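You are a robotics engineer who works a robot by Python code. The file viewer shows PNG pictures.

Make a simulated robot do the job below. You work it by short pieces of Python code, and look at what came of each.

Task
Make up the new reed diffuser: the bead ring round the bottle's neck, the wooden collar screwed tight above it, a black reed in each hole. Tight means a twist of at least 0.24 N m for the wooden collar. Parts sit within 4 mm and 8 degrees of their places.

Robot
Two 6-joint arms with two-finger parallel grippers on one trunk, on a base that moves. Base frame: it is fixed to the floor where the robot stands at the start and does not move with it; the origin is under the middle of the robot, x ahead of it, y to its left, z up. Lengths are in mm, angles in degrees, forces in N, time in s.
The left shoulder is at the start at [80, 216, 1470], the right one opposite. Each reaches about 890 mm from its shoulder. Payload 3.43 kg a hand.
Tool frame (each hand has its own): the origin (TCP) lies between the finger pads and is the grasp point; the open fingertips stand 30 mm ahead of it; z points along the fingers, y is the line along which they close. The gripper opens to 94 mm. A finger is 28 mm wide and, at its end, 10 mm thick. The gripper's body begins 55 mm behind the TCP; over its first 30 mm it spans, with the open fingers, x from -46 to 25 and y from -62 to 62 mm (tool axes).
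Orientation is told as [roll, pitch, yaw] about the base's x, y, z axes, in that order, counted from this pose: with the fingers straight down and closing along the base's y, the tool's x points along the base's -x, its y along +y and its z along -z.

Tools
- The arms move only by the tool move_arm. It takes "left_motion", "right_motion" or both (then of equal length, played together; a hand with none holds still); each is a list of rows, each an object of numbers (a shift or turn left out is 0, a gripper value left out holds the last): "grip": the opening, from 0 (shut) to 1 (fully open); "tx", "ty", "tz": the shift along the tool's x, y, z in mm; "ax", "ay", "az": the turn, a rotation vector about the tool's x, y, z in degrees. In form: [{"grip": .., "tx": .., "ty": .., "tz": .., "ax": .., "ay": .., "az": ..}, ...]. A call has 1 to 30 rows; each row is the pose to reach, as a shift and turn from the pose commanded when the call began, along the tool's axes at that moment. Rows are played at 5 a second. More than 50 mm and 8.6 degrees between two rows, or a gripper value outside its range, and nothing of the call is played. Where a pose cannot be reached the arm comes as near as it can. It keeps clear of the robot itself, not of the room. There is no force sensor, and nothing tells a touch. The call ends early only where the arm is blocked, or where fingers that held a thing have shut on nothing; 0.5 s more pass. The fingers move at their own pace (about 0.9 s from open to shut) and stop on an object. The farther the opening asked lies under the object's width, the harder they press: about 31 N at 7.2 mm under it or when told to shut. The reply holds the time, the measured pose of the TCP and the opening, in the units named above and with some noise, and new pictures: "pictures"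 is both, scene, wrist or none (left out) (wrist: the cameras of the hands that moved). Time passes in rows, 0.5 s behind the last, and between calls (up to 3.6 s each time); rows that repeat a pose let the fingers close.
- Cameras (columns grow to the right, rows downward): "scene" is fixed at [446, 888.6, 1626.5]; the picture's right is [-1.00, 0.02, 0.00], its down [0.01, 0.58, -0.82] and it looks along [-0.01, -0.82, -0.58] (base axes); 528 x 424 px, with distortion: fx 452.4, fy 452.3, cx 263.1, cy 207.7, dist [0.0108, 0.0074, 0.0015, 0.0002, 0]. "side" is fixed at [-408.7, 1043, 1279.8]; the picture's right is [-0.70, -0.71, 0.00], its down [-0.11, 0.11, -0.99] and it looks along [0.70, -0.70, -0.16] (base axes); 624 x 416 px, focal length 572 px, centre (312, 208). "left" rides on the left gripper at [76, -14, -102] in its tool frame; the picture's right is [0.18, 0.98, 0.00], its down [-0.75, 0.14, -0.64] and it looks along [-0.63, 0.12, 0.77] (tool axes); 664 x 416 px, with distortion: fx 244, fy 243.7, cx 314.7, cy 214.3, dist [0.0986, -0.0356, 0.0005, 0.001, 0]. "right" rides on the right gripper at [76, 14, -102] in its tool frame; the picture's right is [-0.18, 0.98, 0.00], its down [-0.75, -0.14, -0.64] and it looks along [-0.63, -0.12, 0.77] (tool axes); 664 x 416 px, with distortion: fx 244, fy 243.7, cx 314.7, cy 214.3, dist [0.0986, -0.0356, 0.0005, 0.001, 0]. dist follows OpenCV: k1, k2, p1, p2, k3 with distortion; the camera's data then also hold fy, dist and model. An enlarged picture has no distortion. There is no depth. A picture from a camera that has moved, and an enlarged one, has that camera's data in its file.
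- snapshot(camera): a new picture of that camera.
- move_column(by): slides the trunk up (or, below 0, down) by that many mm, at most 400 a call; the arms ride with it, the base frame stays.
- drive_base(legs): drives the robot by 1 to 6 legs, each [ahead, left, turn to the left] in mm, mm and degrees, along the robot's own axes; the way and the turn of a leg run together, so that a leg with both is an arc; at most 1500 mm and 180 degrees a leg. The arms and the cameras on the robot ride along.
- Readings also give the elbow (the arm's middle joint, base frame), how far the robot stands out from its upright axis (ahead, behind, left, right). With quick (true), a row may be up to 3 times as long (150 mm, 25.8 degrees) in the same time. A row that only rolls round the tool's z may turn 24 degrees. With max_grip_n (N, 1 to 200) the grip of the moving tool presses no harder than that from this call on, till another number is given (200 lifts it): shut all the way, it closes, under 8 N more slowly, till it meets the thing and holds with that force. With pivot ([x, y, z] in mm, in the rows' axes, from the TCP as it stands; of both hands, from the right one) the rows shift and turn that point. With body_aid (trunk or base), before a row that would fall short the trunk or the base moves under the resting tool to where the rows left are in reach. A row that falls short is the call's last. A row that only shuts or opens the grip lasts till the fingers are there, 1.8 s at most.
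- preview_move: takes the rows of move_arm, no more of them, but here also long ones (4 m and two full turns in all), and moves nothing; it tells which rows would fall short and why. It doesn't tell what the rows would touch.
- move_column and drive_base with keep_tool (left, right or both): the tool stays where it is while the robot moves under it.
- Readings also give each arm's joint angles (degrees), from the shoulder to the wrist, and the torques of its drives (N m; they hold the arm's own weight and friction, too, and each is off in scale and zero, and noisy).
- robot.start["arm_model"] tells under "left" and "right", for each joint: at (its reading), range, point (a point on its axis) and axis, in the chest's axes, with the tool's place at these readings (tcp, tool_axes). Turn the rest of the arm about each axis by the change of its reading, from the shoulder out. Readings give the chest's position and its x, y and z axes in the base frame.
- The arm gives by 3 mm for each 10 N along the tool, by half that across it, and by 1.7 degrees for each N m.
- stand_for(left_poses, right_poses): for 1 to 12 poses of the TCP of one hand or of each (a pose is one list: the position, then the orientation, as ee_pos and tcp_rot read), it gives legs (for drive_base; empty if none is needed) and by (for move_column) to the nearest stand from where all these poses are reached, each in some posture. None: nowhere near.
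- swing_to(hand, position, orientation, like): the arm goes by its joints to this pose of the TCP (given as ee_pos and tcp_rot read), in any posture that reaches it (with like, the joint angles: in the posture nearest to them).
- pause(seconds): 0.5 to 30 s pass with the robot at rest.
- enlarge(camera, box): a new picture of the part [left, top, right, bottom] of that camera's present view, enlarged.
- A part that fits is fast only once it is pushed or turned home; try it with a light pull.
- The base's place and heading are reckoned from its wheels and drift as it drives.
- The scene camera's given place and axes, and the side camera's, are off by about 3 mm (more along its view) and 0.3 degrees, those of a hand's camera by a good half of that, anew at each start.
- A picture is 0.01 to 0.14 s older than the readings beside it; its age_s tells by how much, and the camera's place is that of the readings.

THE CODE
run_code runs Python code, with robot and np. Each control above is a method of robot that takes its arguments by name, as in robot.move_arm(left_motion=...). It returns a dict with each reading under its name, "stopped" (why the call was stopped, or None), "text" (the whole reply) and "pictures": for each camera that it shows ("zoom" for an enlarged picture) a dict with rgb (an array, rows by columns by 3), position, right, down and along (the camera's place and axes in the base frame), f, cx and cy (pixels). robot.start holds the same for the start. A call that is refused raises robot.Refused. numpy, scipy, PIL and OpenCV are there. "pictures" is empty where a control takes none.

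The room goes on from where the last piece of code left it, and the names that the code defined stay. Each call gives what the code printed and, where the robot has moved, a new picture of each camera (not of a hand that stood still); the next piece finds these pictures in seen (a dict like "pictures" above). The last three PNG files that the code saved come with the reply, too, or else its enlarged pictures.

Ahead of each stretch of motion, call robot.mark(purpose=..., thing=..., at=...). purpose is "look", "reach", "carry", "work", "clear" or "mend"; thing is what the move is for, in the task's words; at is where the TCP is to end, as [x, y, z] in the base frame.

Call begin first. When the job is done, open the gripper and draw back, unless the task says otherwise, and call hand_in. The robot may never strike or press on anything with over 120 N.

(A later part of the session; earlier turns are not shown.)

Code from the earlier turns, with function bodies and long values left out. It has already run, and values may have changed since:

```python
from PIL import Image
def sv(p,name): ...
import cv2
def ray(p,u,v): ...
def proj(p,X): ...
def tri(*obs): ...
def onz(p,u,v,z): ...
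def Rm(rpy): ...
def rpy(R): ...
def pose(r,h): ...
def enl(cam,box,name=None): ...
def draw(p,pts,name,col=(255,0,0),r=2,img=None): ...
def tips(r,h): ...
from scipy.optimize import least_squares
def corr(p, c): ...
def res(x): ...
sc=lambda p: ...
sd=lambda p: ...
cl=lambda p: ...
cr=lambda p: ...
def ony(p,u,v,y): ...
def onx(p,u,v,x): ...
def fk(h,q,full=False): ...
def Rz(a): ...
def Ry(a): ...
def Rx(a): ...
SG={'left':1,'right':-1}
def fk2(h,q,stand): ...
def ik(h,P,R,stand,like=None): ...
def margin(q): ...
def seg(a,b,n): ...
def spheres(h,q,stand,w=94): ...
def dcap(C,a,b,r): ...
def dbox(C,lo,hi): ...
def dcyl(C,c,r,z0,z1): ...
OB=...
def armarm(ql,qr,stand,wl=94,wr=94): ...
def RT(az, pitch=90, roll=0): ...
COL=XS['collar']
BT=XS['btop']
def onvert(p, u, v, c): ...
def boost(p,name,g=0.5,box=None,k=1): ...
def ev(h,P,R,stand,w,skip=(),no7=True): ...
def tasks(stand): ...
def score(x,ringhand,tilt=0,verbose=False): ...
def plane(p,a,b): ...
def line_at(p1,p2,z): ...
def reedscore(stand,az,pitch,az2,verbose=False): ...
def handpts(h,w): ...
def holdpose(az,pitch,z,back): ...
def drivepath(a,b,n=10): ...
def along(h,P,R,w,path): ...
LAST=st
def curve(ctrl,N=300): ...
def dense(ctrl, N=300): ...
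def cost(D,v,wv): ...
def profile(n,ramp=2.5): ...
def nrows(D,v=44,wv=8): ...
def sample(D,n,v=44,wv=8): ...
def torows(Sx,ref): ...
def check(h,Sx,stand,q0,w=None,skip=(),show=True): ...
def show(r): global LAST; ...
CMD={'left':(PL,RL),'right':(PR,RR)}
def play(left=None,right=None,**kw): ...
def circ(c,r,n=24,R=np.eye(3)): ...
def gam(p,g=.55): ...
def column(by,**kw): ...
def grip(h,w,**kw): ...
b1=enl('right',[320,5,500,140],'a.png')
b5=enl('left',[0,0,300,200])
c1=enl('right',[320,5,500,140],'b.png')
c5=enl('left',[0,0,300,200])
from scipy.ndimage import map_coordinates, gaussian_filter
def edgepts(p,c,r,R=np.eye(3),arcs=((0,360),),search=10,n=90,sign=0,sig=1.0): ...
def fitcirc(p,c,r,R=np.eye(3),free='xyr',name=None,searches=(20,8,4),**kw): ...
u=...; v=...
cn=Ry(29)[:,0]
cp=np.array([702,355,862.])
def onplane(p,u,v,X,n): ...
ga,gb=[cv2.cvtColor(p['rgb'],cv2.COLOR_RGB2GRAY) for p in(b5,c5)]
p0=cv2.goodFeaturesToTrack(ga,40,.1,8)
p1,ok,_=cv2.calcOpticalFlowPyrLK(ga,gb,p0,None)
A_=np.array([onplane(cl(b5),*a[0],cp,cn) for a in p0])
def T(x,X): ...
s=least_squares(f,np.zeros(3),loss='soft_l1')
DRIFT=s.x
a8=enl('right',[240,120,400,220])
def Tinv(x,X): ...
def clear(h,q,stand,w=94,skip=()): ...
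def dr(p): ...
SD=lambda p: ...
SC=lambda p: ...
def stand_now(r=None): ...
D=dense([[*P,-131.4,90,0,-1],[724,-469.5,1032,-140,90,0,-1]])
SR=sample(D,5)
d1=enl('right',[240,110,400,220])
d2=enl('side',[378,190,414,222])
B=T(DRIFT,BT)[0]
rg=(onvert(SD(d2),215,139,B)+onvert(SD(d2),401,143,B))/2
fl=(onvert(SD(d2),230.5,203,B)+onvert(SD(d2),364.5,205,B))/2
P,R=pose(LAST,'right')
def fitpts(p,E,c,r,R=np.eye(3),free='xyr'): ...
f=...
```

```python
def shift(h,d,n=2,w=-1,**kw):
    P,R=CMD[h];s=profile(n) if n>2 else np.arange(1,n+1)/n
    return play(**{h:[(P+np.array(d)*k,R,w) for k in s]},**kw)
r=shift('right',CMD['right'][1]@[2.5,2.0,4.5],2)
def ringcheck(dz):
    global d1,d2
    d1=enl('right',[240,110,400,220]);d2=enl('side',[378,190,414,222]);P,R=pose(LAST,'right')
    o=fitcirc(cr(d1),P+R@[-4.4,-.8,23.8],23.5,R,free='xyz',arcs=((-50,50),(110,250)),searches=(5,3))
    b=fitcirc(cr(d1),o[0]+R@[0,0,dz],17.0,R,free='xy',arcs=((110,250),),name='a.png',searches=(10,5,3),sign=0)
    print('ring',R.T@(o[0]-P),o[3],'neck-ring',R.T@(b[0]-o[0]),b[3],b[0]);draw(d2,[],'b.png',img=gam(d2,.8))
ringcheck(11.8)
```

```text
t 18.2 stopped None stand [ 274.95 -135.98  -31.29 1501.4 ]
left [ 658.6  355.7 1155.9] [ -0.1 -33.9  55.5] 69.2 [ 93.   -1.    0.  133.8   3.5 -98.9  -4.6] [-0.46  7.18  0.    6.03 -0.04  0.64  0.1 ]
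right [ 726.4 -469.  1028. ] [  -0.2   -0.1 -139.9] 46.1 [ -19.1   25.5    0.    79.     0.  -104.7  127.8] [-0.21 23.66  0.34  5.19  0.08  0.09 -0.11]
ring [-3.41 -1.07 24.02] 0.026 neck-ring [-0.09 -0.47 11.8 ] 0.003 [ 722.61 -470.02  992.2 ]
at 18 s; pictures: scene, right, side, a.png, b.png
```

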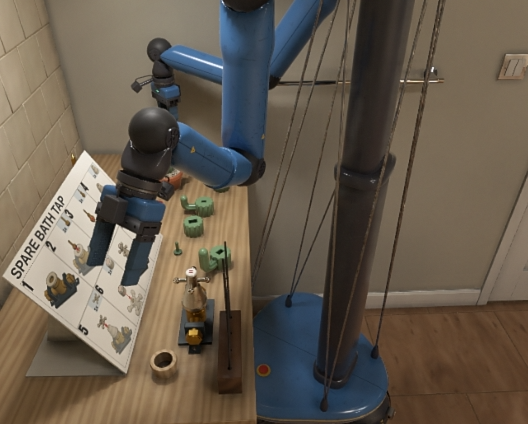

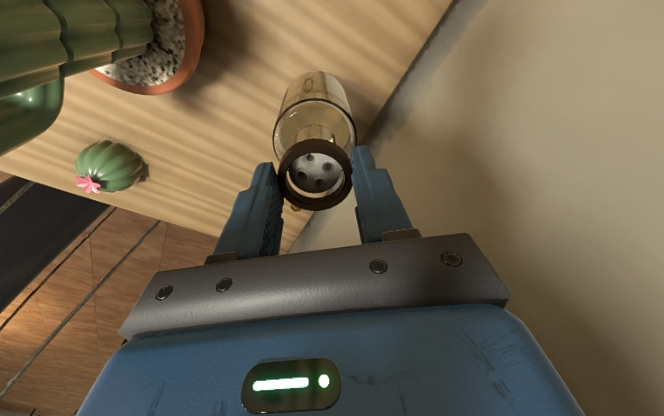

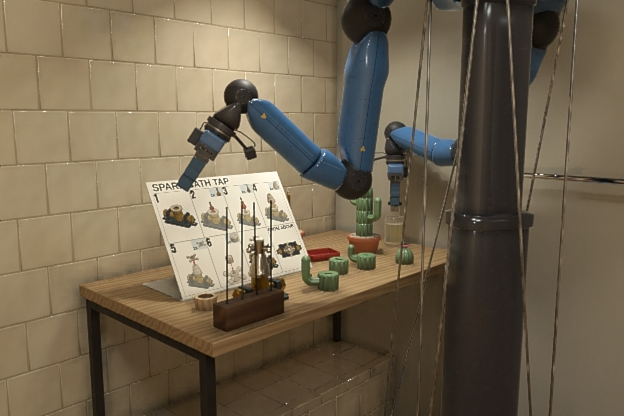

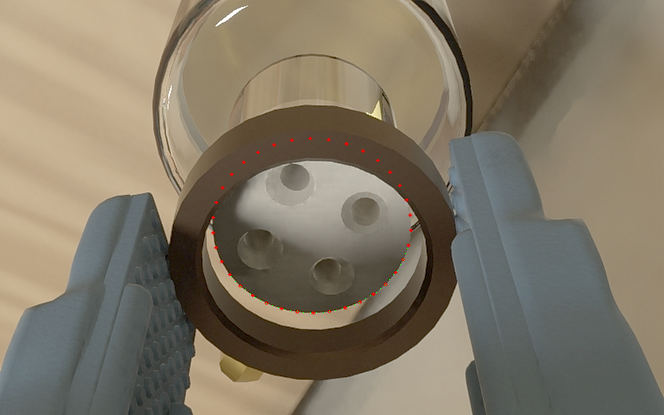

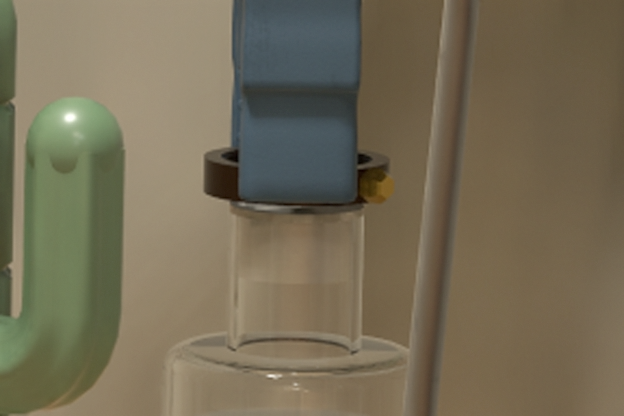

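```python
P,R=CMD['right']
r=play(right=[(P+R@[-.25,-.4,z],R,-1) for z in(2,5,10,17,25,32,37,39.5)])
d1=enl('right',[240,110,400,220]);d2=enl('side',[378,190,414,222]);draw(d1,[],'a.png',img=gam(d1));draw(d2,[],'b.png',img=gam(d2,.8))
```

```text
t 20.1 stopped None stand [ 274.95 -135.98  -31.29 1501.4 ]
left [ 658.6  355.7 1155.9] [ -0.1 -33.9  55.5] 69.2 [ 93.   -1.    0.  133.8   3.5 -98.9  -4.6] [-0.54  7.32  0.    5.98 -0.04  0.65  0.09]
right [ 725.3 -468.1  987.1] [  -0.2   -0.1 -139.9] 46.1 [-19.1  24.8   0.   72.9   0.  -98.  127.9] [ 0.   23.91  0.48  4.95  0.09  0.09 -0.08]
at 20 s; pictures: scene, right, side, a.png, b.png
```

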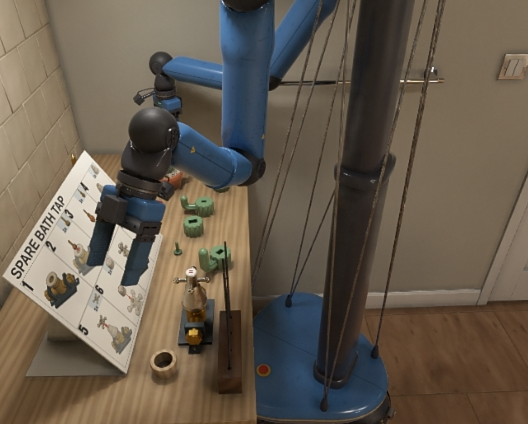

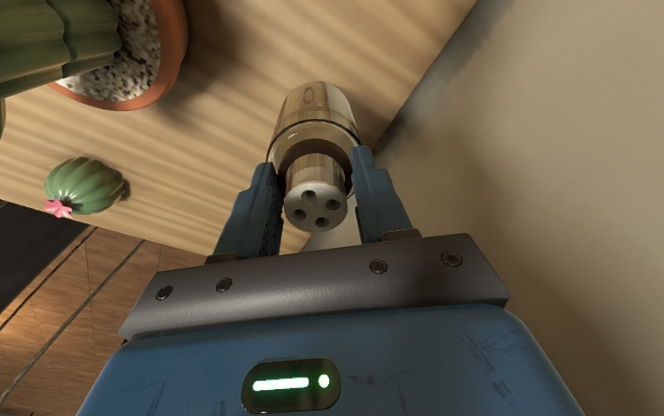

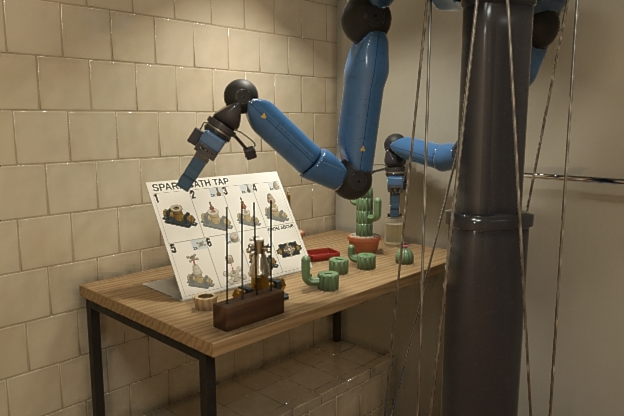

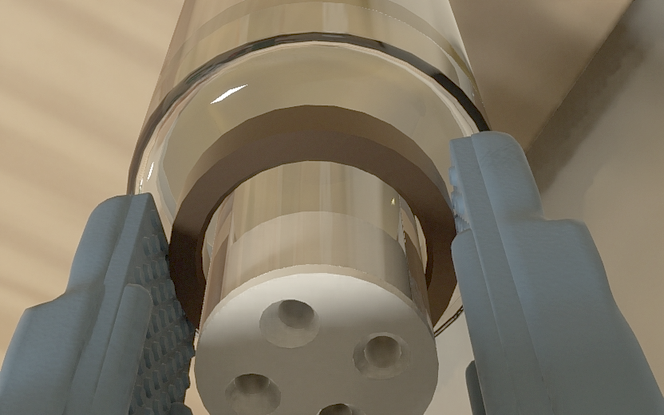

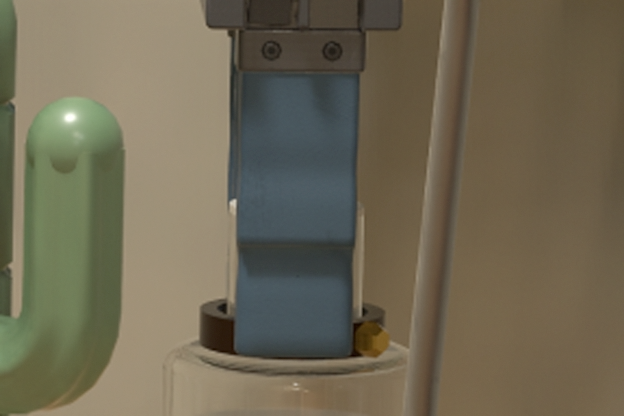

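```python
B=np.array([723.3,-469.3,992.6])
def holdpose(az,pitch,z,back):
    R=RT(az,pitch,180);return np.array([B[0],B[1],z])-back*R[:,2],R
def densej(h,ctrl,stand,q0,N=150):
    # ctrl rows: x,y,z,q5,q6,q7,width
    out=[];x=np.array([q0[0],q0[1],q0[3]],float)
    for c in curve(ctrl,N):
        mk=lambda x:[x[0],x[1],0,x[2],*c[3:6]]
        x=least_squares(lambda x:fk2(h,mk(x),stand)['P']-c[:3],x).x
        k=fk2(h,mk(x),stand);out.append((k['P'],k['R'],c[6]))
    return out
sn=stand_now();P,R=CMD['right'];q0=ik('right',P,R,sn,np.array(LAST['right_joint angles']))
HP=(-22,10,906)
Pp,Rp=holdpose(*HP,72);qp=ik('right',Pp,Rp,sn,np.array([-20,0,0,70,30,30,150]));print(Pp,qp)
DR=densej('right',[[*P,*q0[4:],62],[*(P+[0,0,45]),*q0[4:],62],[690,-458,1050,3,-85,130,75],[640,-440,1000,20,-40,137,90],[636,-435,930,qp[4]-4,qp[5]-8,qp[6],90],[*Pp,*qp[4:],90]],sn,q0)
C_=T(DRIFT,COL)[0];PLc,RLc=CMD['left']
DL=dense([[*PLc,55.5,56.1,0,69],[C_[0]+15,C_[1]+5,1060,90,82,0,69],[C_[0],C_[1],990,103,90,0,69],[C_[0],C_[1],940,103,90,0,69]])
n=max(nrows(DR),nrows(DL));SR=sample(DR,n);SL=sample(DL,n)
Q=check('right',SR,sn,q0);print(np.array(Q));check('left',SL,sn,LAST['left_joint angles'])
print(robot.preview_move(left_motion=torows(SL,CMD['left']),right_motion=torows(SR,CMD['right']))['text'])
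```

```text
[ 657.56 -442.74  918.5 ] [-30.08  -9.41   0.    70.98  50.76  26.84 136.25]
right 16 rows; joint margin 17.6 step 13 [((4.1, 101), 'bottle'), ((12.0, 21), 'rail'), ((22.7, 87), 'table'), ((30.2, 78), 'wall'), ((32.8, 116), 'pot')] end [-30.08  -9.41   0.    70.98  50.76  26.84 136.25]
[[-19.07  24.08   0.    74.83   0.01 -97.37 127.79]
 [-19.04  21.23   0.    81.88   0.1  -96.97 127.87]
 [-18.89  16.26   0.    92.34   0.63 -94.8  128.25]
 [-18.55  10.28   0.   101.24   1.76 -90.18 129.07]
 [-17.7    4.06   0.   107.07   4.12 -82.75 130.3 ]
 [-16.54  -1.7    0.   110.12   7.32 -73.72 131.74]
 [-15.4   -6.81   0.   111.1   10.94 -63.97 133.27]
 [-14.52 -11.1    0.   110.46  14.83 -53.9  134.67]
 [-14.11 -14.43   0.   108.42  19.02 -43.53 135.67]
 [-14.43 -16.76   0.   105.14  23.55 -32.78 136.31]
 [-15.71 -18.07   0.   100.69  28.47 -21.5  136.63]
 [-18.19 -18.24   0.    95.03  33.88  -9.44 136.62]
 [-21.96 -17.08   0.    88.09  39.81   3.44 136.42]
 [-26.66 -14.07   0.    79.59  45.95  16.79 136.31]
 [-29.37 -10.89   0.    73.38  49.61  24.49 136.25]
 [-30.08  -9.41   0.    70.98  50.76  26.84 136.25]]
left 16 rows; joint margin 5.2 step 4 [((9.8, 134), 'tap'), ((31.4, 16), 'reed3'), ((46.0, 107), 'card'), ((50.5, 101), 'table'), ((51.1, 17), 'reed2')] end [ 95.62   3.41   0.    93.8    0.   -97.21  38.67]
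every row is in reach
at 20 s; pictures: scene, side
```

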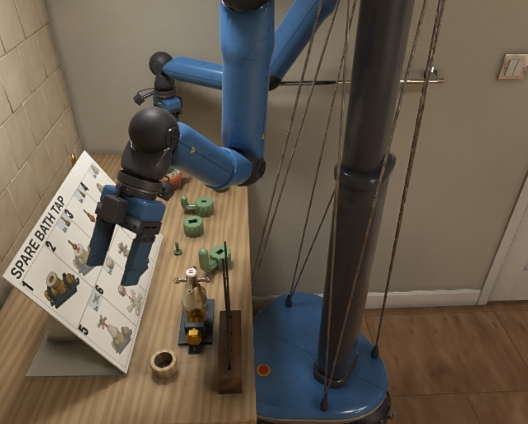

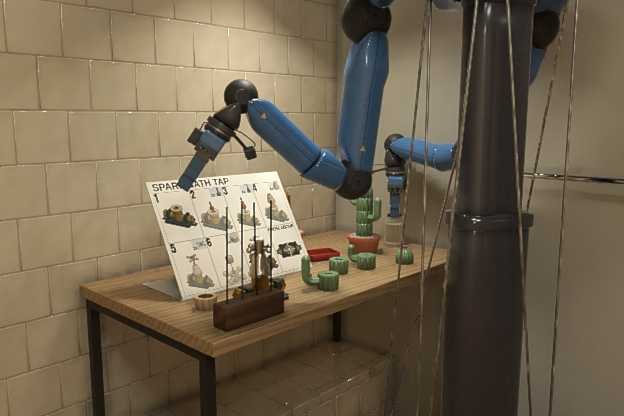

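```python
DR=densej('right',[[*P,*q0[4:],64],[*(P+[0,0,52]),q0[4],q0[5]-7,q0[6],64],[695,-445,1055,3,-90,130,75],[645,-418,1000,22,-40,137,90],[636,-433,930,qp[4]-4,qp[5]-8,qp[6],90],[*Pp,*qp[4:],90]],sn,q0)
n=max(nrows(DR,32,7.5),nrows(DL));SR=sample(DR,n,32,7.5);SL=sample(DL,n)
Q=check('right',SR,sn,q0)
for q,s in zip(Q,SR): print(q,s[0],clear('right',q,sn,s[2])[:2])
print(robot.preview_move(left_motion=torows(SL,CMD['left']),right_motion=torows(SR,CMD['right']))['text'])
```

```text
right 17 rows; joint margin 14.8 step 12 [((5.8, 104), 'bottle'), ((21.1, 21), 'rail'), ((22.7, 87), 'table'), ((29.9, 78), 'wall'), ((32.8, 116), 'pot')] end [-30.08  -9.41   0.    70.98  50.76  26.84 136.25]
[-19.08  24.75   0.    73.96   0.01 -98.22 127.79] [ 726.69 -469.23  994.37] [(5.8, 'bottle', 104), (29.9, 'wall', 78)]
[ -19.1    23.39    0.     79.48    0.12 -100.19  127.87] [ 725.53 -468.34 1013.42] [(13.1, 'bottle', 104), (31.4, 'wall', 78)]
[ -19.27   18.83    0.     90.77    0.78 -100.11  128.36] [ 718.52 -462.98 1039.81] [(25.6, 'bottle', 128), (38.4, 'wall', 78)]
[-19.49  13.14   0.    99.45   1.85 -95.72 129.12] [ 707.87 -454.89 1048.58] [(33.6, 'bottle', 128), (37.3, 'rail', 13)]
[-19.2    7.29   0.   105.39   3.93 -88.74 130.14] [ 696.93 -447.35 1047.97] [(35.2, 'bottle', 128), (40.3, 'rail', 13)]
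[-18.48   1.63   0.   109.06   6.86 -80.22 131.36] [ 686.27 -440.72 1042.38] [(32.1, 'bottle', 128), (40.1, 'rail', 15)]
[-17.59  -3.61   0.   110.79  10.3  -70.84 132.68] [ 675.96 -434.77 1033.69] [(25.4, 'bottle', 128), (35.4, 'rail', 17)]
[-16.81  -8.23   0.   110.93  14.   -61.06 134.03] [ 666.21 -429.52 1023.15] [(19.3, 'bottle', 128), (28.7, 'rail', 18)]
[-16.28 -12.04   0.   109.73  17.9  -51.03 135.12] [ 657.89 -425.7  1011.94] [(18.1, 'bottle', 131), (22.2, 'rail', 20)]
[-16.18 -14.99   0.   107.35  21.98 -40.74 135.92] [ 651.15 -423.48 1000.24] [(19.1, 'bottle', 134), (21.1, 'rail', 21)]
[-16.71 -17.03   0.   103.89  26.28 -30.1  136.43] [ 645.94 -422.83  987.96] [(24.9, 'bottle', 134), (30.4, 'rail', 21)]
[-18.03 -18.1    0.    99.39  30.87 -18.96 136.66] [ 642.22 -423.78  974.92] [(24.4, 'bottle', 131), (43.2, 'pot', 101)]
[-20.26 -18.09   0.    93.83  35.79  -7.21 136.59] [ 640.06 -426.39  960.98] [(25.7, 'bottle', 134), (37.0, 'pot', 101)]
[-23.48 -16.81   0.    87.13  41.04   5.09 136.42] [ 640.14 -430.18  946.18] [(31.2, 'bottle', 134), (33.2, 'pot', 101)]
[-27.34 -13.83   0.    79.05  46.47  17.57 136.3 ] [ 644.87 -435.61  930.76] [(33.6, 'pot', 101), (34.5, 'bottle', 134)]
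[-29.51 -10.79   0.    73.21  49.71  24.69 136.25] [ 652.9 -440.5  921.5] [(26.1, 'table', 87), (32.8, 'bottle', 134)]
[-30.08  -9.41   0.    70.98  50.76  26.84 136.25] [ 657.56 -442.74  918.5 ] [(22.7, 'table', 87), (27.8, 'bottle', 107)]
every row is in reach
at 20 s; pictures: scene, side
```

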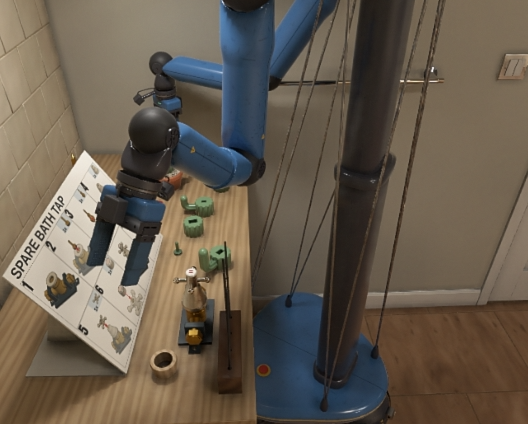

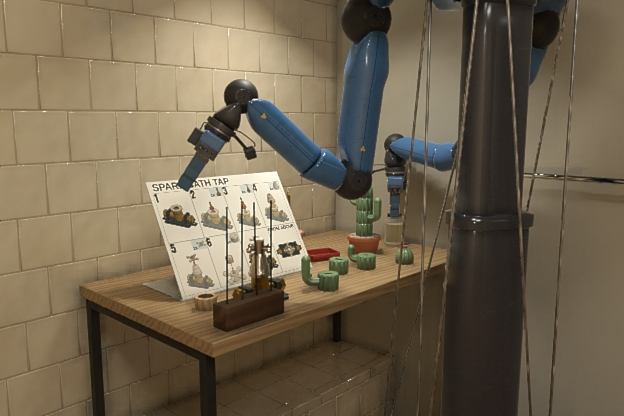

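```python
robot.mark(purpose='clear',thing='bead ring',at=[726,-469,988])
r=grip('right',64)
robot.mark(purpose='reach',thing='wooden collar',at=[620,348,900])
r=play(SL,SR)
e1=enl('left',[230,80,410,200]);e2=enl('right',[200,90,440,260]);e3=enl('side',[378,190,420,250])
draw(e1,[],'a.png',img=gam(e1,.7));draw(e2,[],'b.png',img=gam(e2,.7));sv(e3,'c.png')
```

```text
t 20.9 stopped None stand [ 274.95 -135.98  -31.29 1501.4 ]
left [ 658.6  355.7 1155.9] [ -0.1 -33.9  55.5] 69.2 [ 93.   -1.    0.  133.8   3.5 -98.9  -4.6] [-0.47  7.63 -0.81  6.04 -0.05  0.61  0.11]
right [ 725.6 -468.1  986.8] [  -0.2   -0.1 -139.9] 64.1 [-19.1  24.9   0.   72.8   0.  -97.9 127.9] [ 0.08 24.1   0.4   5.05  0.07  0.03 -0.11]
t 24.8 stopped None stand [ 274.75 -135.98  -31.29 1501.4 ]
left [618.9 348.6 940.9] [  0.2   0.  102.9] 69.2 [ 95.8   3.5   0.   93.9  -0.1 -97.5  38.3] [-0.4   8.76  0.09  6.67 -0.03 -0.03  0.08]
right [ 657.8 -442.8  916.7] [  0.1  80.3 157.9] 89.3 [-30.3  -9.5   0.   70.7  50.5  27.5 136.7] [ 0.73  7.91  0.61  4.89 -0.52  0.67 -0.07]
at 25 s; pictures: scene, right, left, side, a.png, b.png, c.png
```

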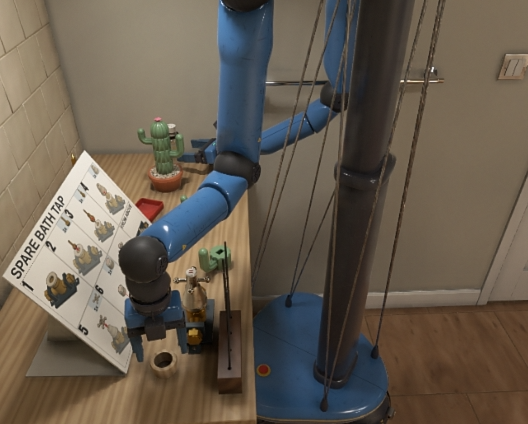

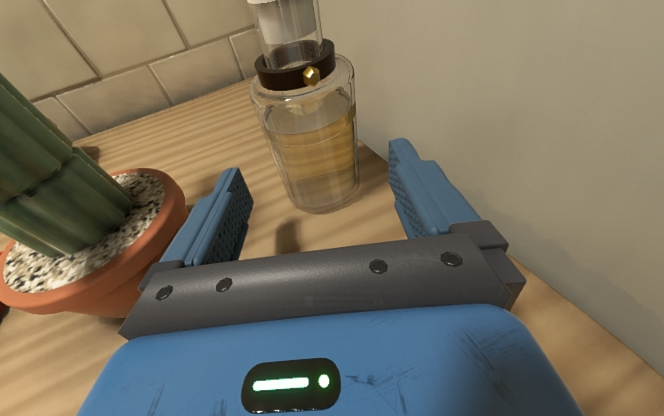

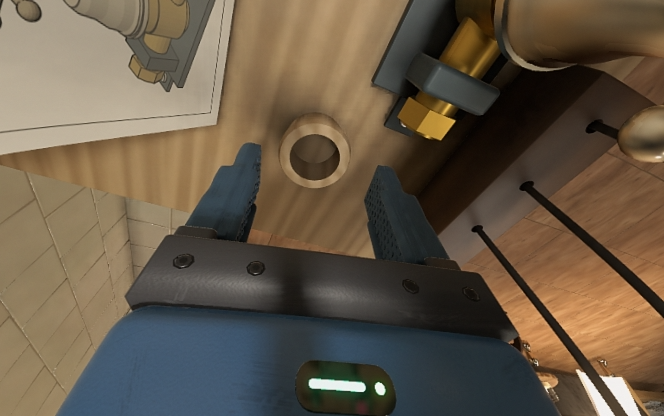

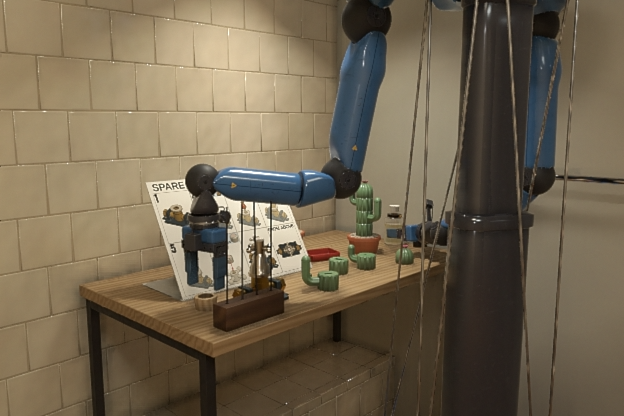

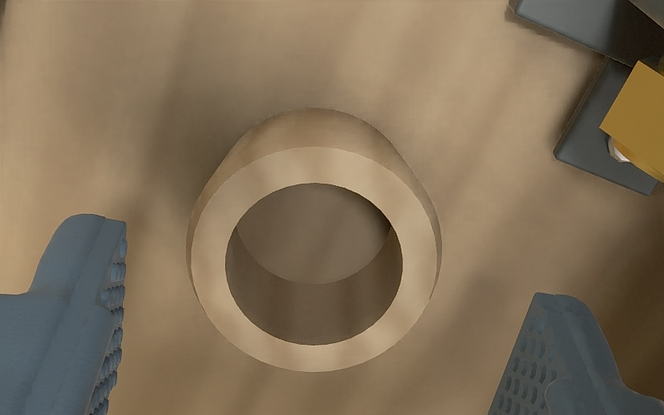

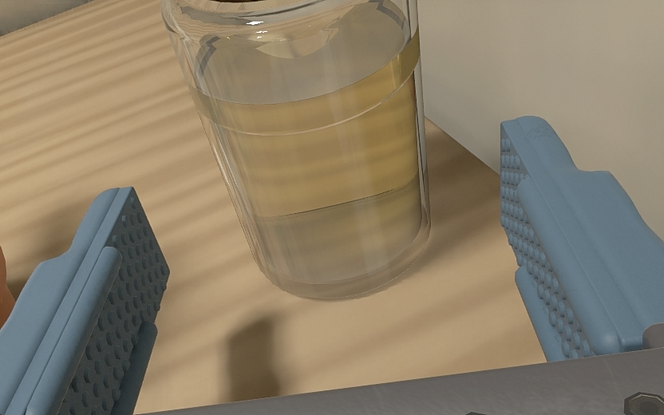

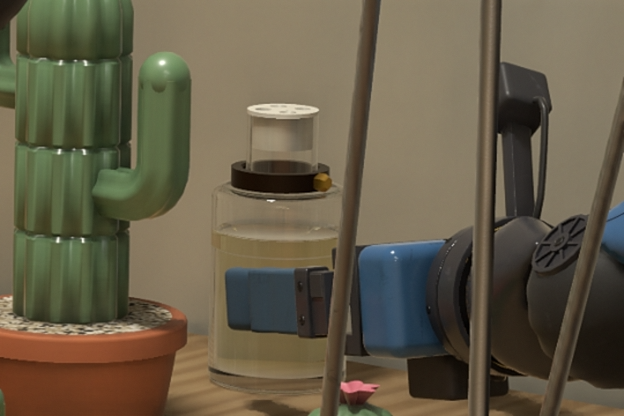

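```python
P,R=pose(LAST,'left')
for nm,f in(('raw',lambda p:p),('cor',cl)):
    c0,rr,_=fitpts(f(e1),[(225,262),(403,262),(315,183),(313,345)],C_,17.7,np.eye(3),'xyr')
    o=fitcirc(f(e1),c0,rr,free='xyr',searches=(4,3));print(nm,'collar',o[0],o[1],o[3],R.T@(o[0]-P))
    c1_,rr1,_=fitpts(f(e1),[(236,232),(262,267),(315,284),(365,268),(391,234)],o[0]-[0,0,28],17.7,np.eye(3),'xyr');print('  bottom',c1_,rr1)
e4=enl('side',[180,270,230,315]);draw(SD(e4),tips(LAST,'left')+circ(C_,17.7),'a.png',r=1)
e5=enl('scene',[125,330,205,385]);draw(SC(e5),tips(LAST,'left')+circ(C_,17.7),'b.png',r=1)
P,R=pose(LAST,'right')
def sil(p,a,b): return plane(p,a,b)
def axis_from_sil(p,l1,l2,r,z):
    (n1,d1_),(n2,d2_)=plane(p,*l1),plane(p,*l2)
    m=ray(p,*((np.mean(l1,0)+np.mean(l2,0))/2))[1]
    s1,s2=np.sign(n1@m),np.sign(n2@m)
    return np.linalg.solve(np.array([n1,n2,[0,0,1]]),[d1_+s1*r,d2_+s2*r,z])
X=axis_from_sil(cr(e2),((172,48),(250,250)),((421,40),(430,210)),33,906);print('bottle',X,R.T@(X-P))
e6=enl('right',[230,0,380,110]);draw(cr(e6),circ([B[0],B[1],964.4],23.5)+circ([B[0],B[1],950],33),'c.png',r=1)
```

```text
raw collar [616.34 351.09 885.87] 17.506696602304018 0.006 [-3.    1.74 55.03]
  bottom [616.21 350.91 857.87] 18.419528754574692
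cor collar [618.02 351.51 885.87] 17.7564241220651 0.003 [-3.03  0.02 55.03]
  bottom [618.01 351.2  857.87] 18.640337844299914
bottle [ 722.24 -469.17  906.  ] [ 1.18  0.06 70.44]
at 25 s; pictures: a.png, b.png, c.png
```

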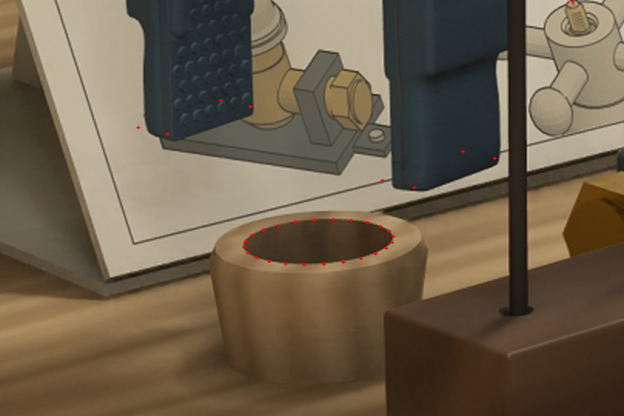

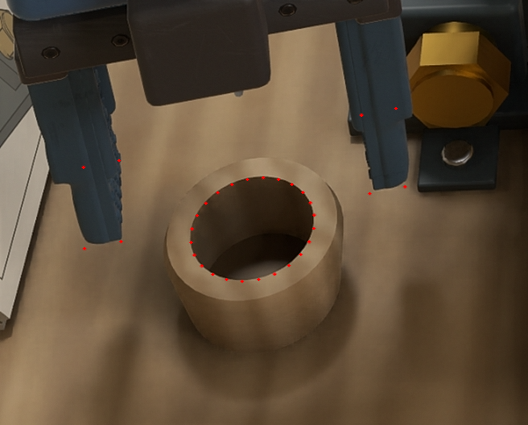

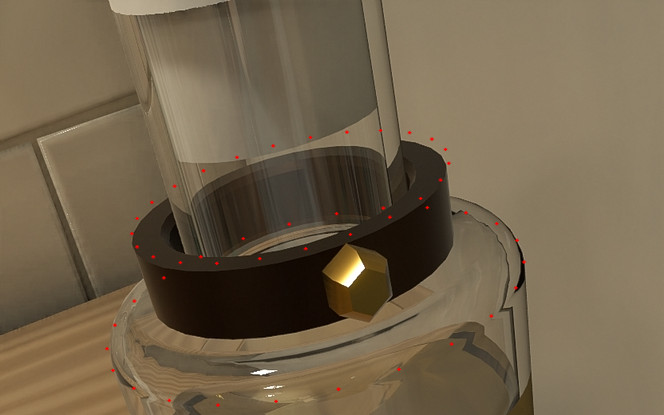

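```python
PL_,RL_=CMD['left'];PR_,RR_=CMD['right'];s=profile(5)
SL=[(PL_+np.array([0,0.5,-41.5])*k,RL_,69-3*k) for k in s];SR=[(PR_+(RR_@[0,0,62]+[0,0,1.5])*k,RR_,90-6*k) for k in s]
check('left',SL,sn,LAST['left_joint angles']);check('right',SR,sn,LAST['right_joint angles'])
r=play(SL,SR)
e4=enl('side',[180,270,230,315],'a.png');e2=enl('right',[200,0,440,260],'b.png');e1=enl('left',[230,110,410,230],'c.png')
```

```text
left 5 rows; joint margin 11.4 step 3 [((7.8, 149), 'tap'), ((9.0, 101), 'table'), ((27.3, 107), 'card'), ((28.2, 16), 'reed3'), ((47.7, 17), 'reed2')] end [ 95.65   3.86   0.    85.81   0.   -89.67  38.64]
right 5 rows; joint margin 26.0 step 5 [((6.5, 102), 'bottle'), ((13.4, 87), 'table'), ((26.8, 134), 'wall'), ((32.0, 110), 'pot'), ((33.2, 21), 'smallc')] end [-25.89   1.     0.    58.09  39.97  25.99 145.97]
t 26.6 stopped None stand [ 274.95 -135.98  -31.29 1501.4 ]
left [619.9 349.3 898.6] [  0.1  -0.1 102.9] 65.9 [ 95.8   3.9   0.   85.9  -0.1 -89.8  38.4] [-0.23  9.12 -0.08  7.1  -0.07 -0.03  0.09]
right [ 711.8 -465.7  910.9] [  1.   80.  158.9] 83.4 [-26.    0.4   0.   59.2  41.2  25.6 144.6] [-0.08 11.94  0.47  4.82 -0.26  0.77 -0.13]
at 27 s; pictures: scene, right, left, side, a.png, b.png, c.png
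```

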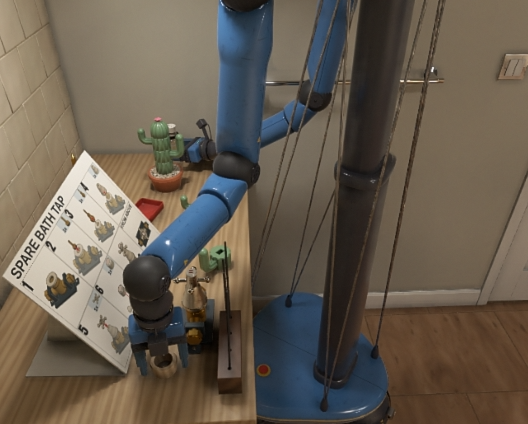

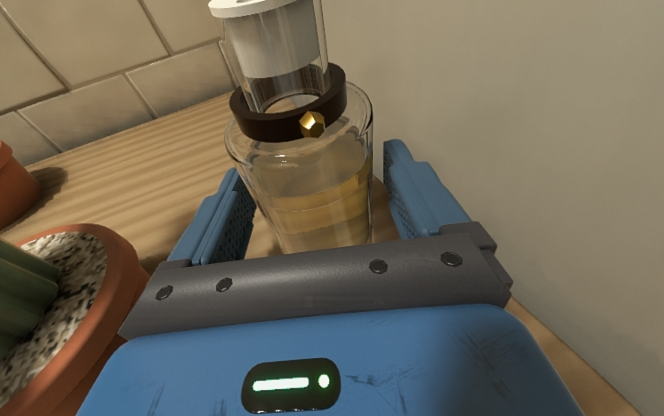

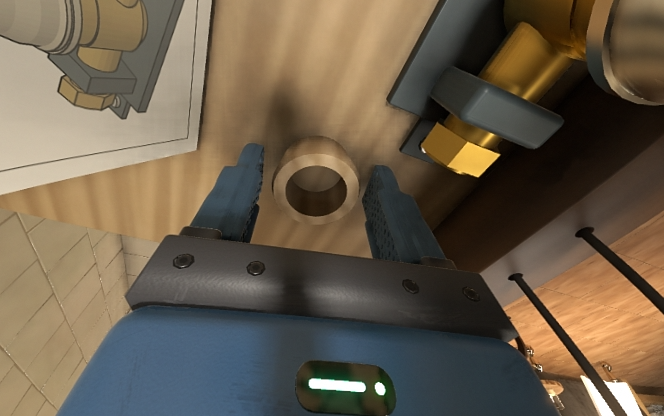

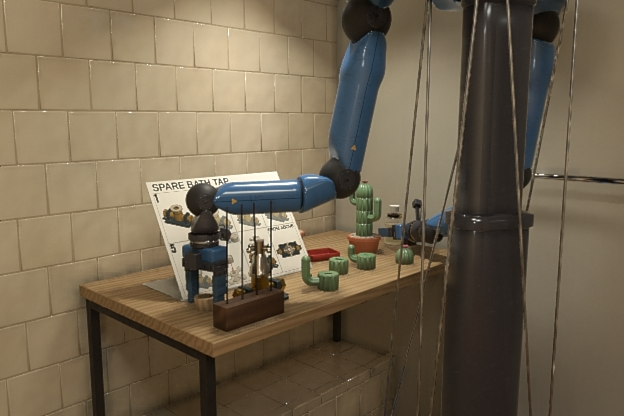

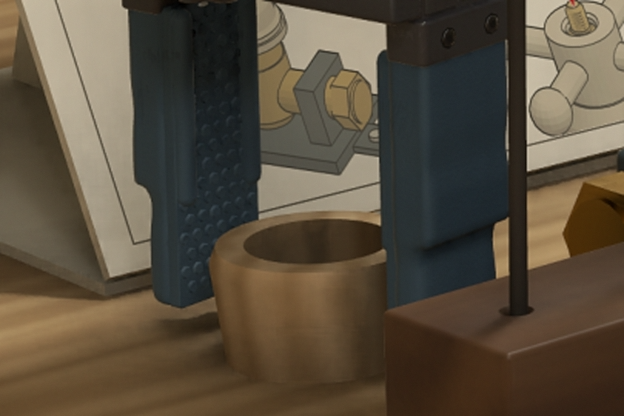

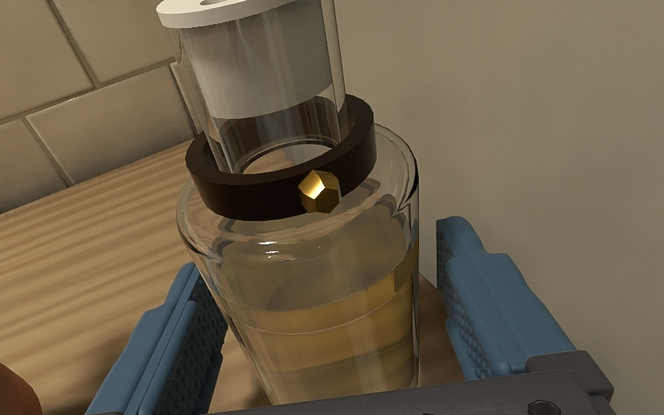

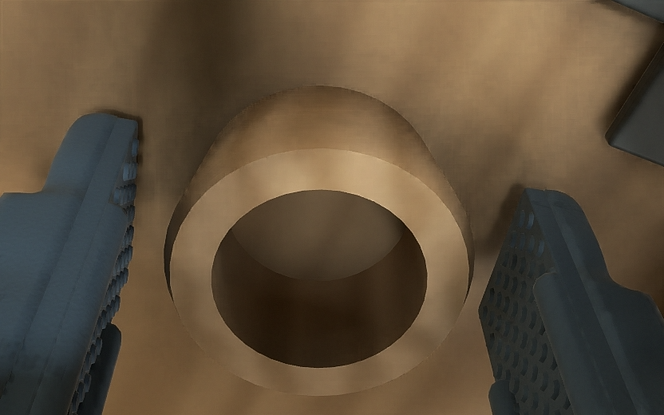

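```python
rcol=LAST
r=robot.move_arm(left_motion=[{'grip':0}],right_motion=[{'grip':0}],max_grip_n=22);show(r)
e7=enl('left',[230,110,410,230],'a.png');e3=enl('side',[378,190,420,250],'b.png')
P,R=pose(LAST,'left')
for nm,f in(('raw',lambda p:p),('cor',cl)):
  for e,rr_ in((e1,rcol),(e7,LAST)):
    P,R=pose(rr_,'left')
    c0,rr,_=fitpts(f(e),[(211,278),(427,280),(318,190),(320,368)],C_,17.7,np.eye(3),'xyr')
    o=fitcirc(f(e),c0,rr,free='xyr',searches=(12,4,3));print(nm,'collar',o[0],o[1],o[3],R.T@(o[0]-P))
# carry path
PL_,RL_=CMD['left']
DL=dense([[*PL_,103,90,0,-1],[*(PL_+[3,0,90]),103,90,0,-1],[680,300,1090,90,84,0,-1],[740,50,1120,50,80,0,-1],[640,-280,1150,20,90,0,-1],[680,-450,1110,20,90,0,-1],[B[0],B[1],1075,20,90,0,-1],[B[0],B[1],1043,20,90,0,-1]])
SL=sample(DL,nrows(DL));Q=check('left',SL,sn,LAST['left_joint angles'],52)
for q,s in zip(Q,SL): print(q,s[0],clear('left',q,sn,52)[:2])
```

```text
t 28.2 stopped None stand [ 274.55 -135.78  -31.29 1501.4 ]
left [617.9 348.7 898.7] [  0.1  -0.2 102.8] 49.7 [ 95.8   3.8   0.   86.   -0.1 -89.8  38.4] [-0.36  9.5  -0.58  6.46 -0.13  0.07  0.13]
right [ 713.2 -464.8  909.2] [  1.1  80.1 159.1] 65.8 [-26.    0.6   0.   58.6  40.4  26.1 145.4] [ 0.39 10.93  0.4   4.01 -0.07  0.62  0.06]
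raw collar [616.74 350.54 885.87] 17.5373812539129 0.016 [-1.89  2.78 12.73]
raw collar [616.71 350.42 885.87] 17.450818863334387 0.005 [-1.9   0.76 12.83]
cor collar [618.15 351.3  885.87] 17.87488499602549 0.006 [-2.32  1.24 12.73]
cor collar [618.12 351.17 885.87] 17.787901937406527 0.001 [-2.31 -0.78 12.83]
left 27 rows; joint margin -20.8 step 11 [((9.5, 150), 'tap'), ((17.4, 99), 'wall'), ((17.5, 134), 'table'), ((22.8, 131), 'bottle'), ((28.4, 16), 'reed3')] end [ -29.37   32.89    0.     69.27    0.   -102.17   80.65]
[ 95.6    3.72   0.    87.51  -0.   -91.23  38.67] [619.82 348.1  907.02] [(9.5, 'tap', 150), (17.5, 'table', 134)]
[ 95.25   3.45   0.    92.41  -0.07 -95.77  38.77] [621.66 347.22 932.51] [(11.3, 'tap', 135), (31.8, 'reed3', 16)]
[  93.91    3.39    0.    100.01   -0.43 -102.88   38.84] [627.98 342.84 974.4 ] [(22.2, 'tap', 134), (45.6, 'reed3', 16)]
[  91.31    3.63    0.    106.99   -1.2  -109.21   38.67] [ 639.56  333.72 1014.33] [(48.2, 'tap', 149), (64.6, 'reed3', 15)]
[  87.08    3.83    0.    113.29   -2.51 -114.3    38.11] [ 657.29  317.91 1049.51] [(51.0, 'tap', 134), (73.9, 'card', 107)]
[  81.52    2.56    0.    119.55   -3.73 -117.97   36.97] [ 674.61  288.29 1074.34] [(57.0, 'tap', 134), (71.6, 'card', 107)]
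[  75.21    0.39    0.    125.1    -4.66 -120.36   36.07] [ 688.78  251.25 1089.77] [(66.6, 'card', 101), (67.6, 'tap', 134)]
[  68.2    -1.97    0.    129.65   -5.44 -121.85   35.88] [ 700.68  211.5  1099.46] [(60.7, 'card', 101), (82.9, 'tap', 134)]
[  60.47   -4.12    0.    133.16   -6.17 -122.7    36.5 ] [ 711.02  170.6  1105.53] [(54.8, 'card', 101), (103.5, 'tap', 134)]
[  52.22   -5.91    0.    135.97   -6.82 -123.55   37.96] [ 718.18  128.88 1110.38] [(51.4, 'card', 101), (128.0, 'tap', 128)]
[  43.58   -7.26    0.    138.3    -7.33 -124.73   40.33] [ 721.12   86.63 1115.06] [(52.0, 'card', 101), (134.5, 'parts', 134)]
[  34.6    -8.03    0.    140.05   -7.69 -126.25   43.58] [ 720.27   44.25 1119.56] [(56.0, 'card', 101), (138.9, 'parts', 134)]
[  25.41   -8.13    0.    141.15   -7.83 -128.05   47.61] [ 716.11    2.05 1123.86] [(63.0, 'card', 101), (142.9, 'parts', 134)]
[  16.22   -7.49    0.    141.55   -7.66 -130.04   52.24] [ 709.05  -39.78 1127.96] [(72.7, 'card', 101), (143.6, 'parts', 10)]
[   7.3    -6.13    0.    141.2    -7.11 -132.06   57.25] [ 699.52  -81.14 1131.88] [(93.2, 'card', 101), (141.2, 'parts', 10)]
[  -1.11   -4.1     0.    140.08   -6.12 -133.93   62.44] [ 687.91 -121.99 1135.62] [(127.6, 'card', 101), (134.7, 'cactus', 107)]
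[  -8.75   -1.3     0.    137.86   -4.84 -135.27   67.38] [ 676.51 -162.95 1138.73] [(100.1, 'cactus', 107), (137.8, 'parts', 10)]
[ -15.37    2.16    0.    134.36   -3.46 -135.78   71.69] [ 666.8  -204.4  1140.77] [(71.1, 'cactus', 104), (139.0, 'parts', 10)]
[ -20.83    6.09    0.    129.61   -2.12 -135.32   75.2 ] [ 659.32 -246.36 1141.41] [(46.6, 'cactus', 101), (143.0, 'parts', 10)]
[ -25.12   10.34    0.    123.59   -0.98 -133.78   77.9 ] [ 654.92 -288.72 1140.15] [(38.0, 'cactus', 101), (149.5, 'parts', 10)]
[ -28.26   14.81    0.    116.25   -0.22 -131.03   79.9 ] [ 655.02 -331.13 1136.16] [(49.0, 'cactus', 101), (152.5, 'bottle', 101)]
[ -30.18   19.43    0.    107.51    0.   -126.94   81.47] [ 661.78 -372.38 1128.23] [(47.4, 'cactus', 128), (116.8, 'wall', 99)]
[ -31.27   24.24    0.     97.61    0.   -121.86   82.56] [ 673.08 -412.   1117.35] [(57.2, 'cactus', 128), (76.7, 'wall', 99)]
[ -31.5    29.25    0.     86.43    0.   -115.68   82.79] [ 689.59 -448.24 1102.55] [(39.8, 'wall', 99), (77.2, 'cactus', 128)]
[ -29.89   32.6     0.     75.71    0.   -108.31   81.17] [ 715.79 -465.95 1075.67] [(21.0, 'wall', 99), (52.9, 'bottle', 101)]
[ -29.39   33.      0.     70.63    0.   -103.63   80.68] [ 722.89 -469.12 1051.51] [(17.6, 'wall', 99), (30.7, 'bottle', 131)]
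[ -29.37   32.89    0.     69.27    0.   -102.17   80.65] [ 723.3 -469.3 1043. ] [(17.4, 'wall', 99), (22.8, 'bottle', 131)]
at 28 s; pictures: scene, right, left, side, a.png, b.png
```

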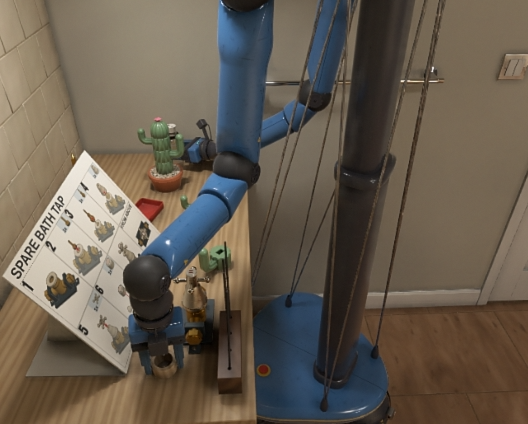

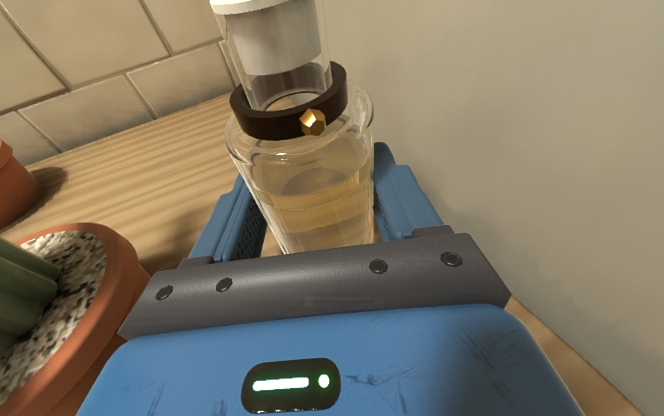

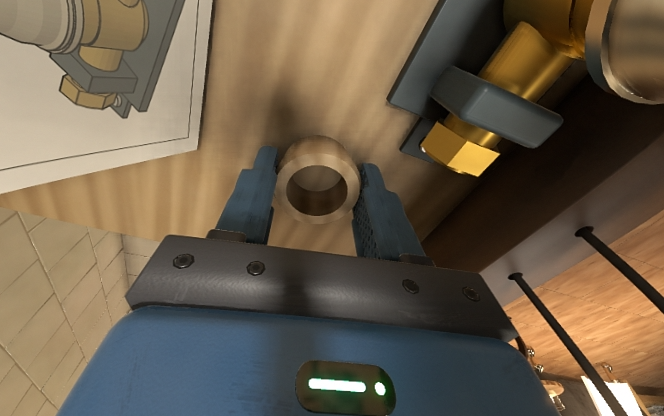

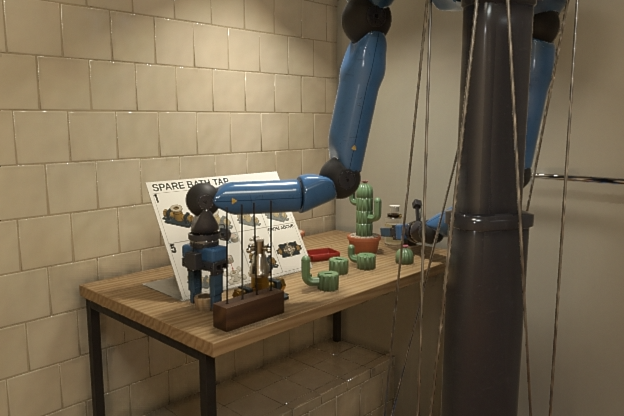

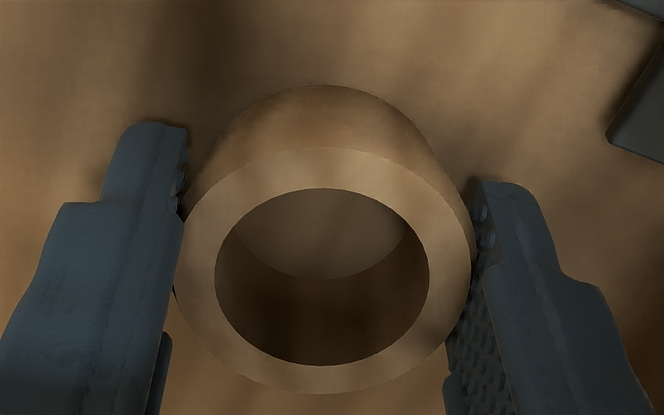

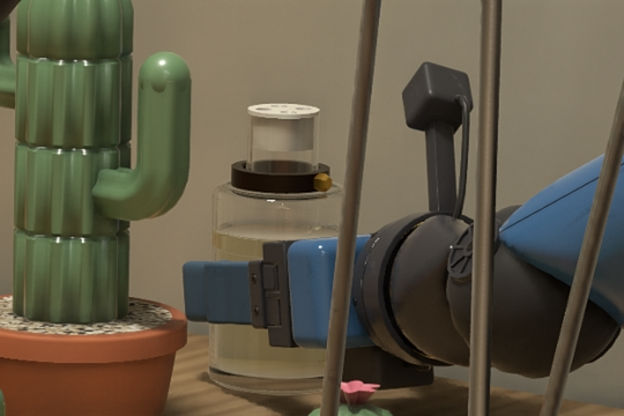

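```python
q0=ik('left',PL_,RL_,sn);Pe=np.array([B[0]-1,B[1],1042]);Re=RT(20);qe=ik('left',Pe,Re,sn);qh=ik('left',Pe+[0,0,35],Re,sn)
DL=densej('left',[[*PL_,*q0[4:],-1],[*(PL_+[3,0,90]),0,-104,q0[6],-1],[680,310,1075,0,-108,38,-1],[735,50,1100,0,-108,45,-1],[680,-280,1175,0,-108,65,-1],[705,-445,1130,0,-108,79,-1],[*(Pe+[0,0,35]),*qh[4:],-1],[*Pe,*qe[4:],-1]],sn,q0)
SL=sample(DL,nrows(DL,47),47);Q=check('left',SL,sn,LAST['left_joint angles'],52)
def heldclear(P,R,z,r,skip=()):
    C=Tinv(DRIFT,P+z*R[:,2]);return min((round(float(f(C)[0]-r)),n) for n,f in OB.items() if n not in skip)
for q,s in zip(Q,SL): print(q,s[0],clear('left',q,sn,52)[:1],heldclear(*s[:2],27,28),round(armarm(q,LAST['right_joint angles'],sn,52,66)))
print(robot.preview_move(left_motion=torows(SL,CMD['left']))['text'])
```

```text
left 25 rows; joint margin -0.4 step 15 [((9.5, 150), 'tap'), ((17.4, 99), 'wall'), ((18.2, 134), 'table'), ((22.1, 131), 'bottle'), ((28.5, 16), 'reed3')] end [ -29.46   32.78    0.     69.28    0.   -102.07   80.74]
[ 95.59   3.56   0.    87.85   0.   -91.15  38.63] [619.87 348.1  907.85] [(9.5, 'tap', 150)] (-6, 'table') 256
[ 95.24   2.86   0.    93.7    0.   -95.37  38.62] [622.05 347.23 935.82] [(11.7, 'tap', 135)] (9, 'tap') 256
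[  93.84    2.06    0.    102.8     0.   -101.5    38.54] [630.12 342.66 981.62] [(27.8, 'tap', 134)] (21, 'tap') 256
[  90.89    1.24    0.    111.3     0.   -105.56   38.37] [ 646.51  332.2  1023.98] [(51.3, 'tap', 149)] (58, 'tap') 256
[  85.92   -0.96    0.    119.26    0.   -107.04   38.48] [ 668.71  306.99 1055.32] [(55.6, 'tap', 134)] (63, 'tap') 256
[  79.86   -4.62    0.    126.1     0.   -107.67   39.3 ] [ 685.1   266.82 1072.39] [(57.3, 'tap', 134)] (62, 'card') 256
[  73.05   -8.26    0.    131.38    0.   -107.94   40.37] [ 697.65  222.83 1082.05] [(55.3, 'card', 101)] (55, 'card') 256
[  65.38  -11.44    0.    135.29    0.   -108.     41.56] [ 708.    177.57 1087.73] [(48.9, 'card', 101)] (49, 'card') 256
[  56.96  -14.09    0.    138.46    0.   -108.     42.98] [ 715.65  131.7  1092.86] [(45.0, 'card', 101)] (44, 'card') 256
[  47.89  -16.2     0.    141.27    0.   -108.     44.71] [ 719.94   85.56 1099.19] [(45.1, 'card', 101)] (44, 'card') 256
[  38.29  -17.63    0.    143.64    0.   -108.     46.71] [ 721.23   39.38 1106.57] [(49.1, 'card', 101)] (46, 'card') 256
[  28.39  -18.24    0.    145.5     0.   -108.     48.94] [ 719.85   -6.64 1114.85] [(56.5, 'card', 101)] (51, 'card') 256
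[  18.5   -17.95    0.    146.79    0.   -108.     51.37] [ 716.07  -52.39 1123.92] [(68.6, 'card', 101)] (59, 'card') 256
[   8.97  -16.72    0.    147.44    0.   -108.     53.97] [ 710.22  -97.77 1133.64] [(96.4, 'card', 128)] (79, 'card') 256
[   0.11  -14.51    0.    147.28   -0.   -108.     56.72] [ 703.05 -142.94 1143.52] [(114.6, 'cactus', 107)] (114, 'card') 256
[  -7.72  -11.13    0.    145.72   -0.   -108.     59.58] [ 696.73 -188.53 1151.88] [(82.3, 'cactus', 107)] (77, 'cactus') 237
[ -14.34   -6.74    0.    142.6    -0.   -108.01   62.59] [ 691.84 -234.66 1157.97] [(62.1, 'cactus', 107)] (45, 'cactus') 202
[ -19.7    -1.54    0.    137.72   -0.   -108.     65.78] [ 688.97 -281.25 1160.85] [(52.3, 'cactus', 128)] (26, 'cactus') 170
[ -23.81    4.34    0.    130.72   -0.   -108.     69.22] [ 689.2  -327.95 1158.88] [(33.7, 'cactus', 128)] (25, 'cactus') 143
[ -26.61   10.86    0.    121.02   -0.   -108.     72.92] [ 694.18 -373.4  1149.42] [(36.2, 'cactus', 128)] (41, 'cactus') 119
[ -28.55   18.04    0.    108.62   -0.   -107.98   76.59] [ 701.81 -416.88 1134.01] [(57.4, 'cactus', 128)] (66, 'cactus') 91
[ -29.61   25.51    0.     93.61   -0.   -107.91   79.46] [ 710.93 -451.8  1111.46] [(55.7, 'wall', 99)] (64, 'bottle') 72
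[ -29.51   30.91    0.     79.14   -0.   -106.72   80.46] [ 719.51 -465.38 1079.  ] [(27.4, 'wall', 99)] (31, 'bottle') 59
[ -29.46   32.74    0.     71.05   -0.   -103.5    80.73] [ 722.14 -469.07 1051.35] [(18.2, 'wall', 99)] (3, 'bottle') 51
[ -29.46   32.78    0.     69.28    0.   -102.07   80.74] [ 722.3 -469.3 1042. ] [(17.4, 'wall', 99)] (-6, 'bottle') 50
left hand would fall short: row 9, 10, 11, 12, 13, 14, 15, 16, 17, 18, 19, 20, 21, 22, 23, 24, 25 (row 9: the arm would meet the robot's body; short by 29.0 mm and 4.0 degrees; another posture of the arm reaches the last pose; with body_aid the robot looks for a place from which the rows are in reach)
at 28 s; pictures: scene, side
```

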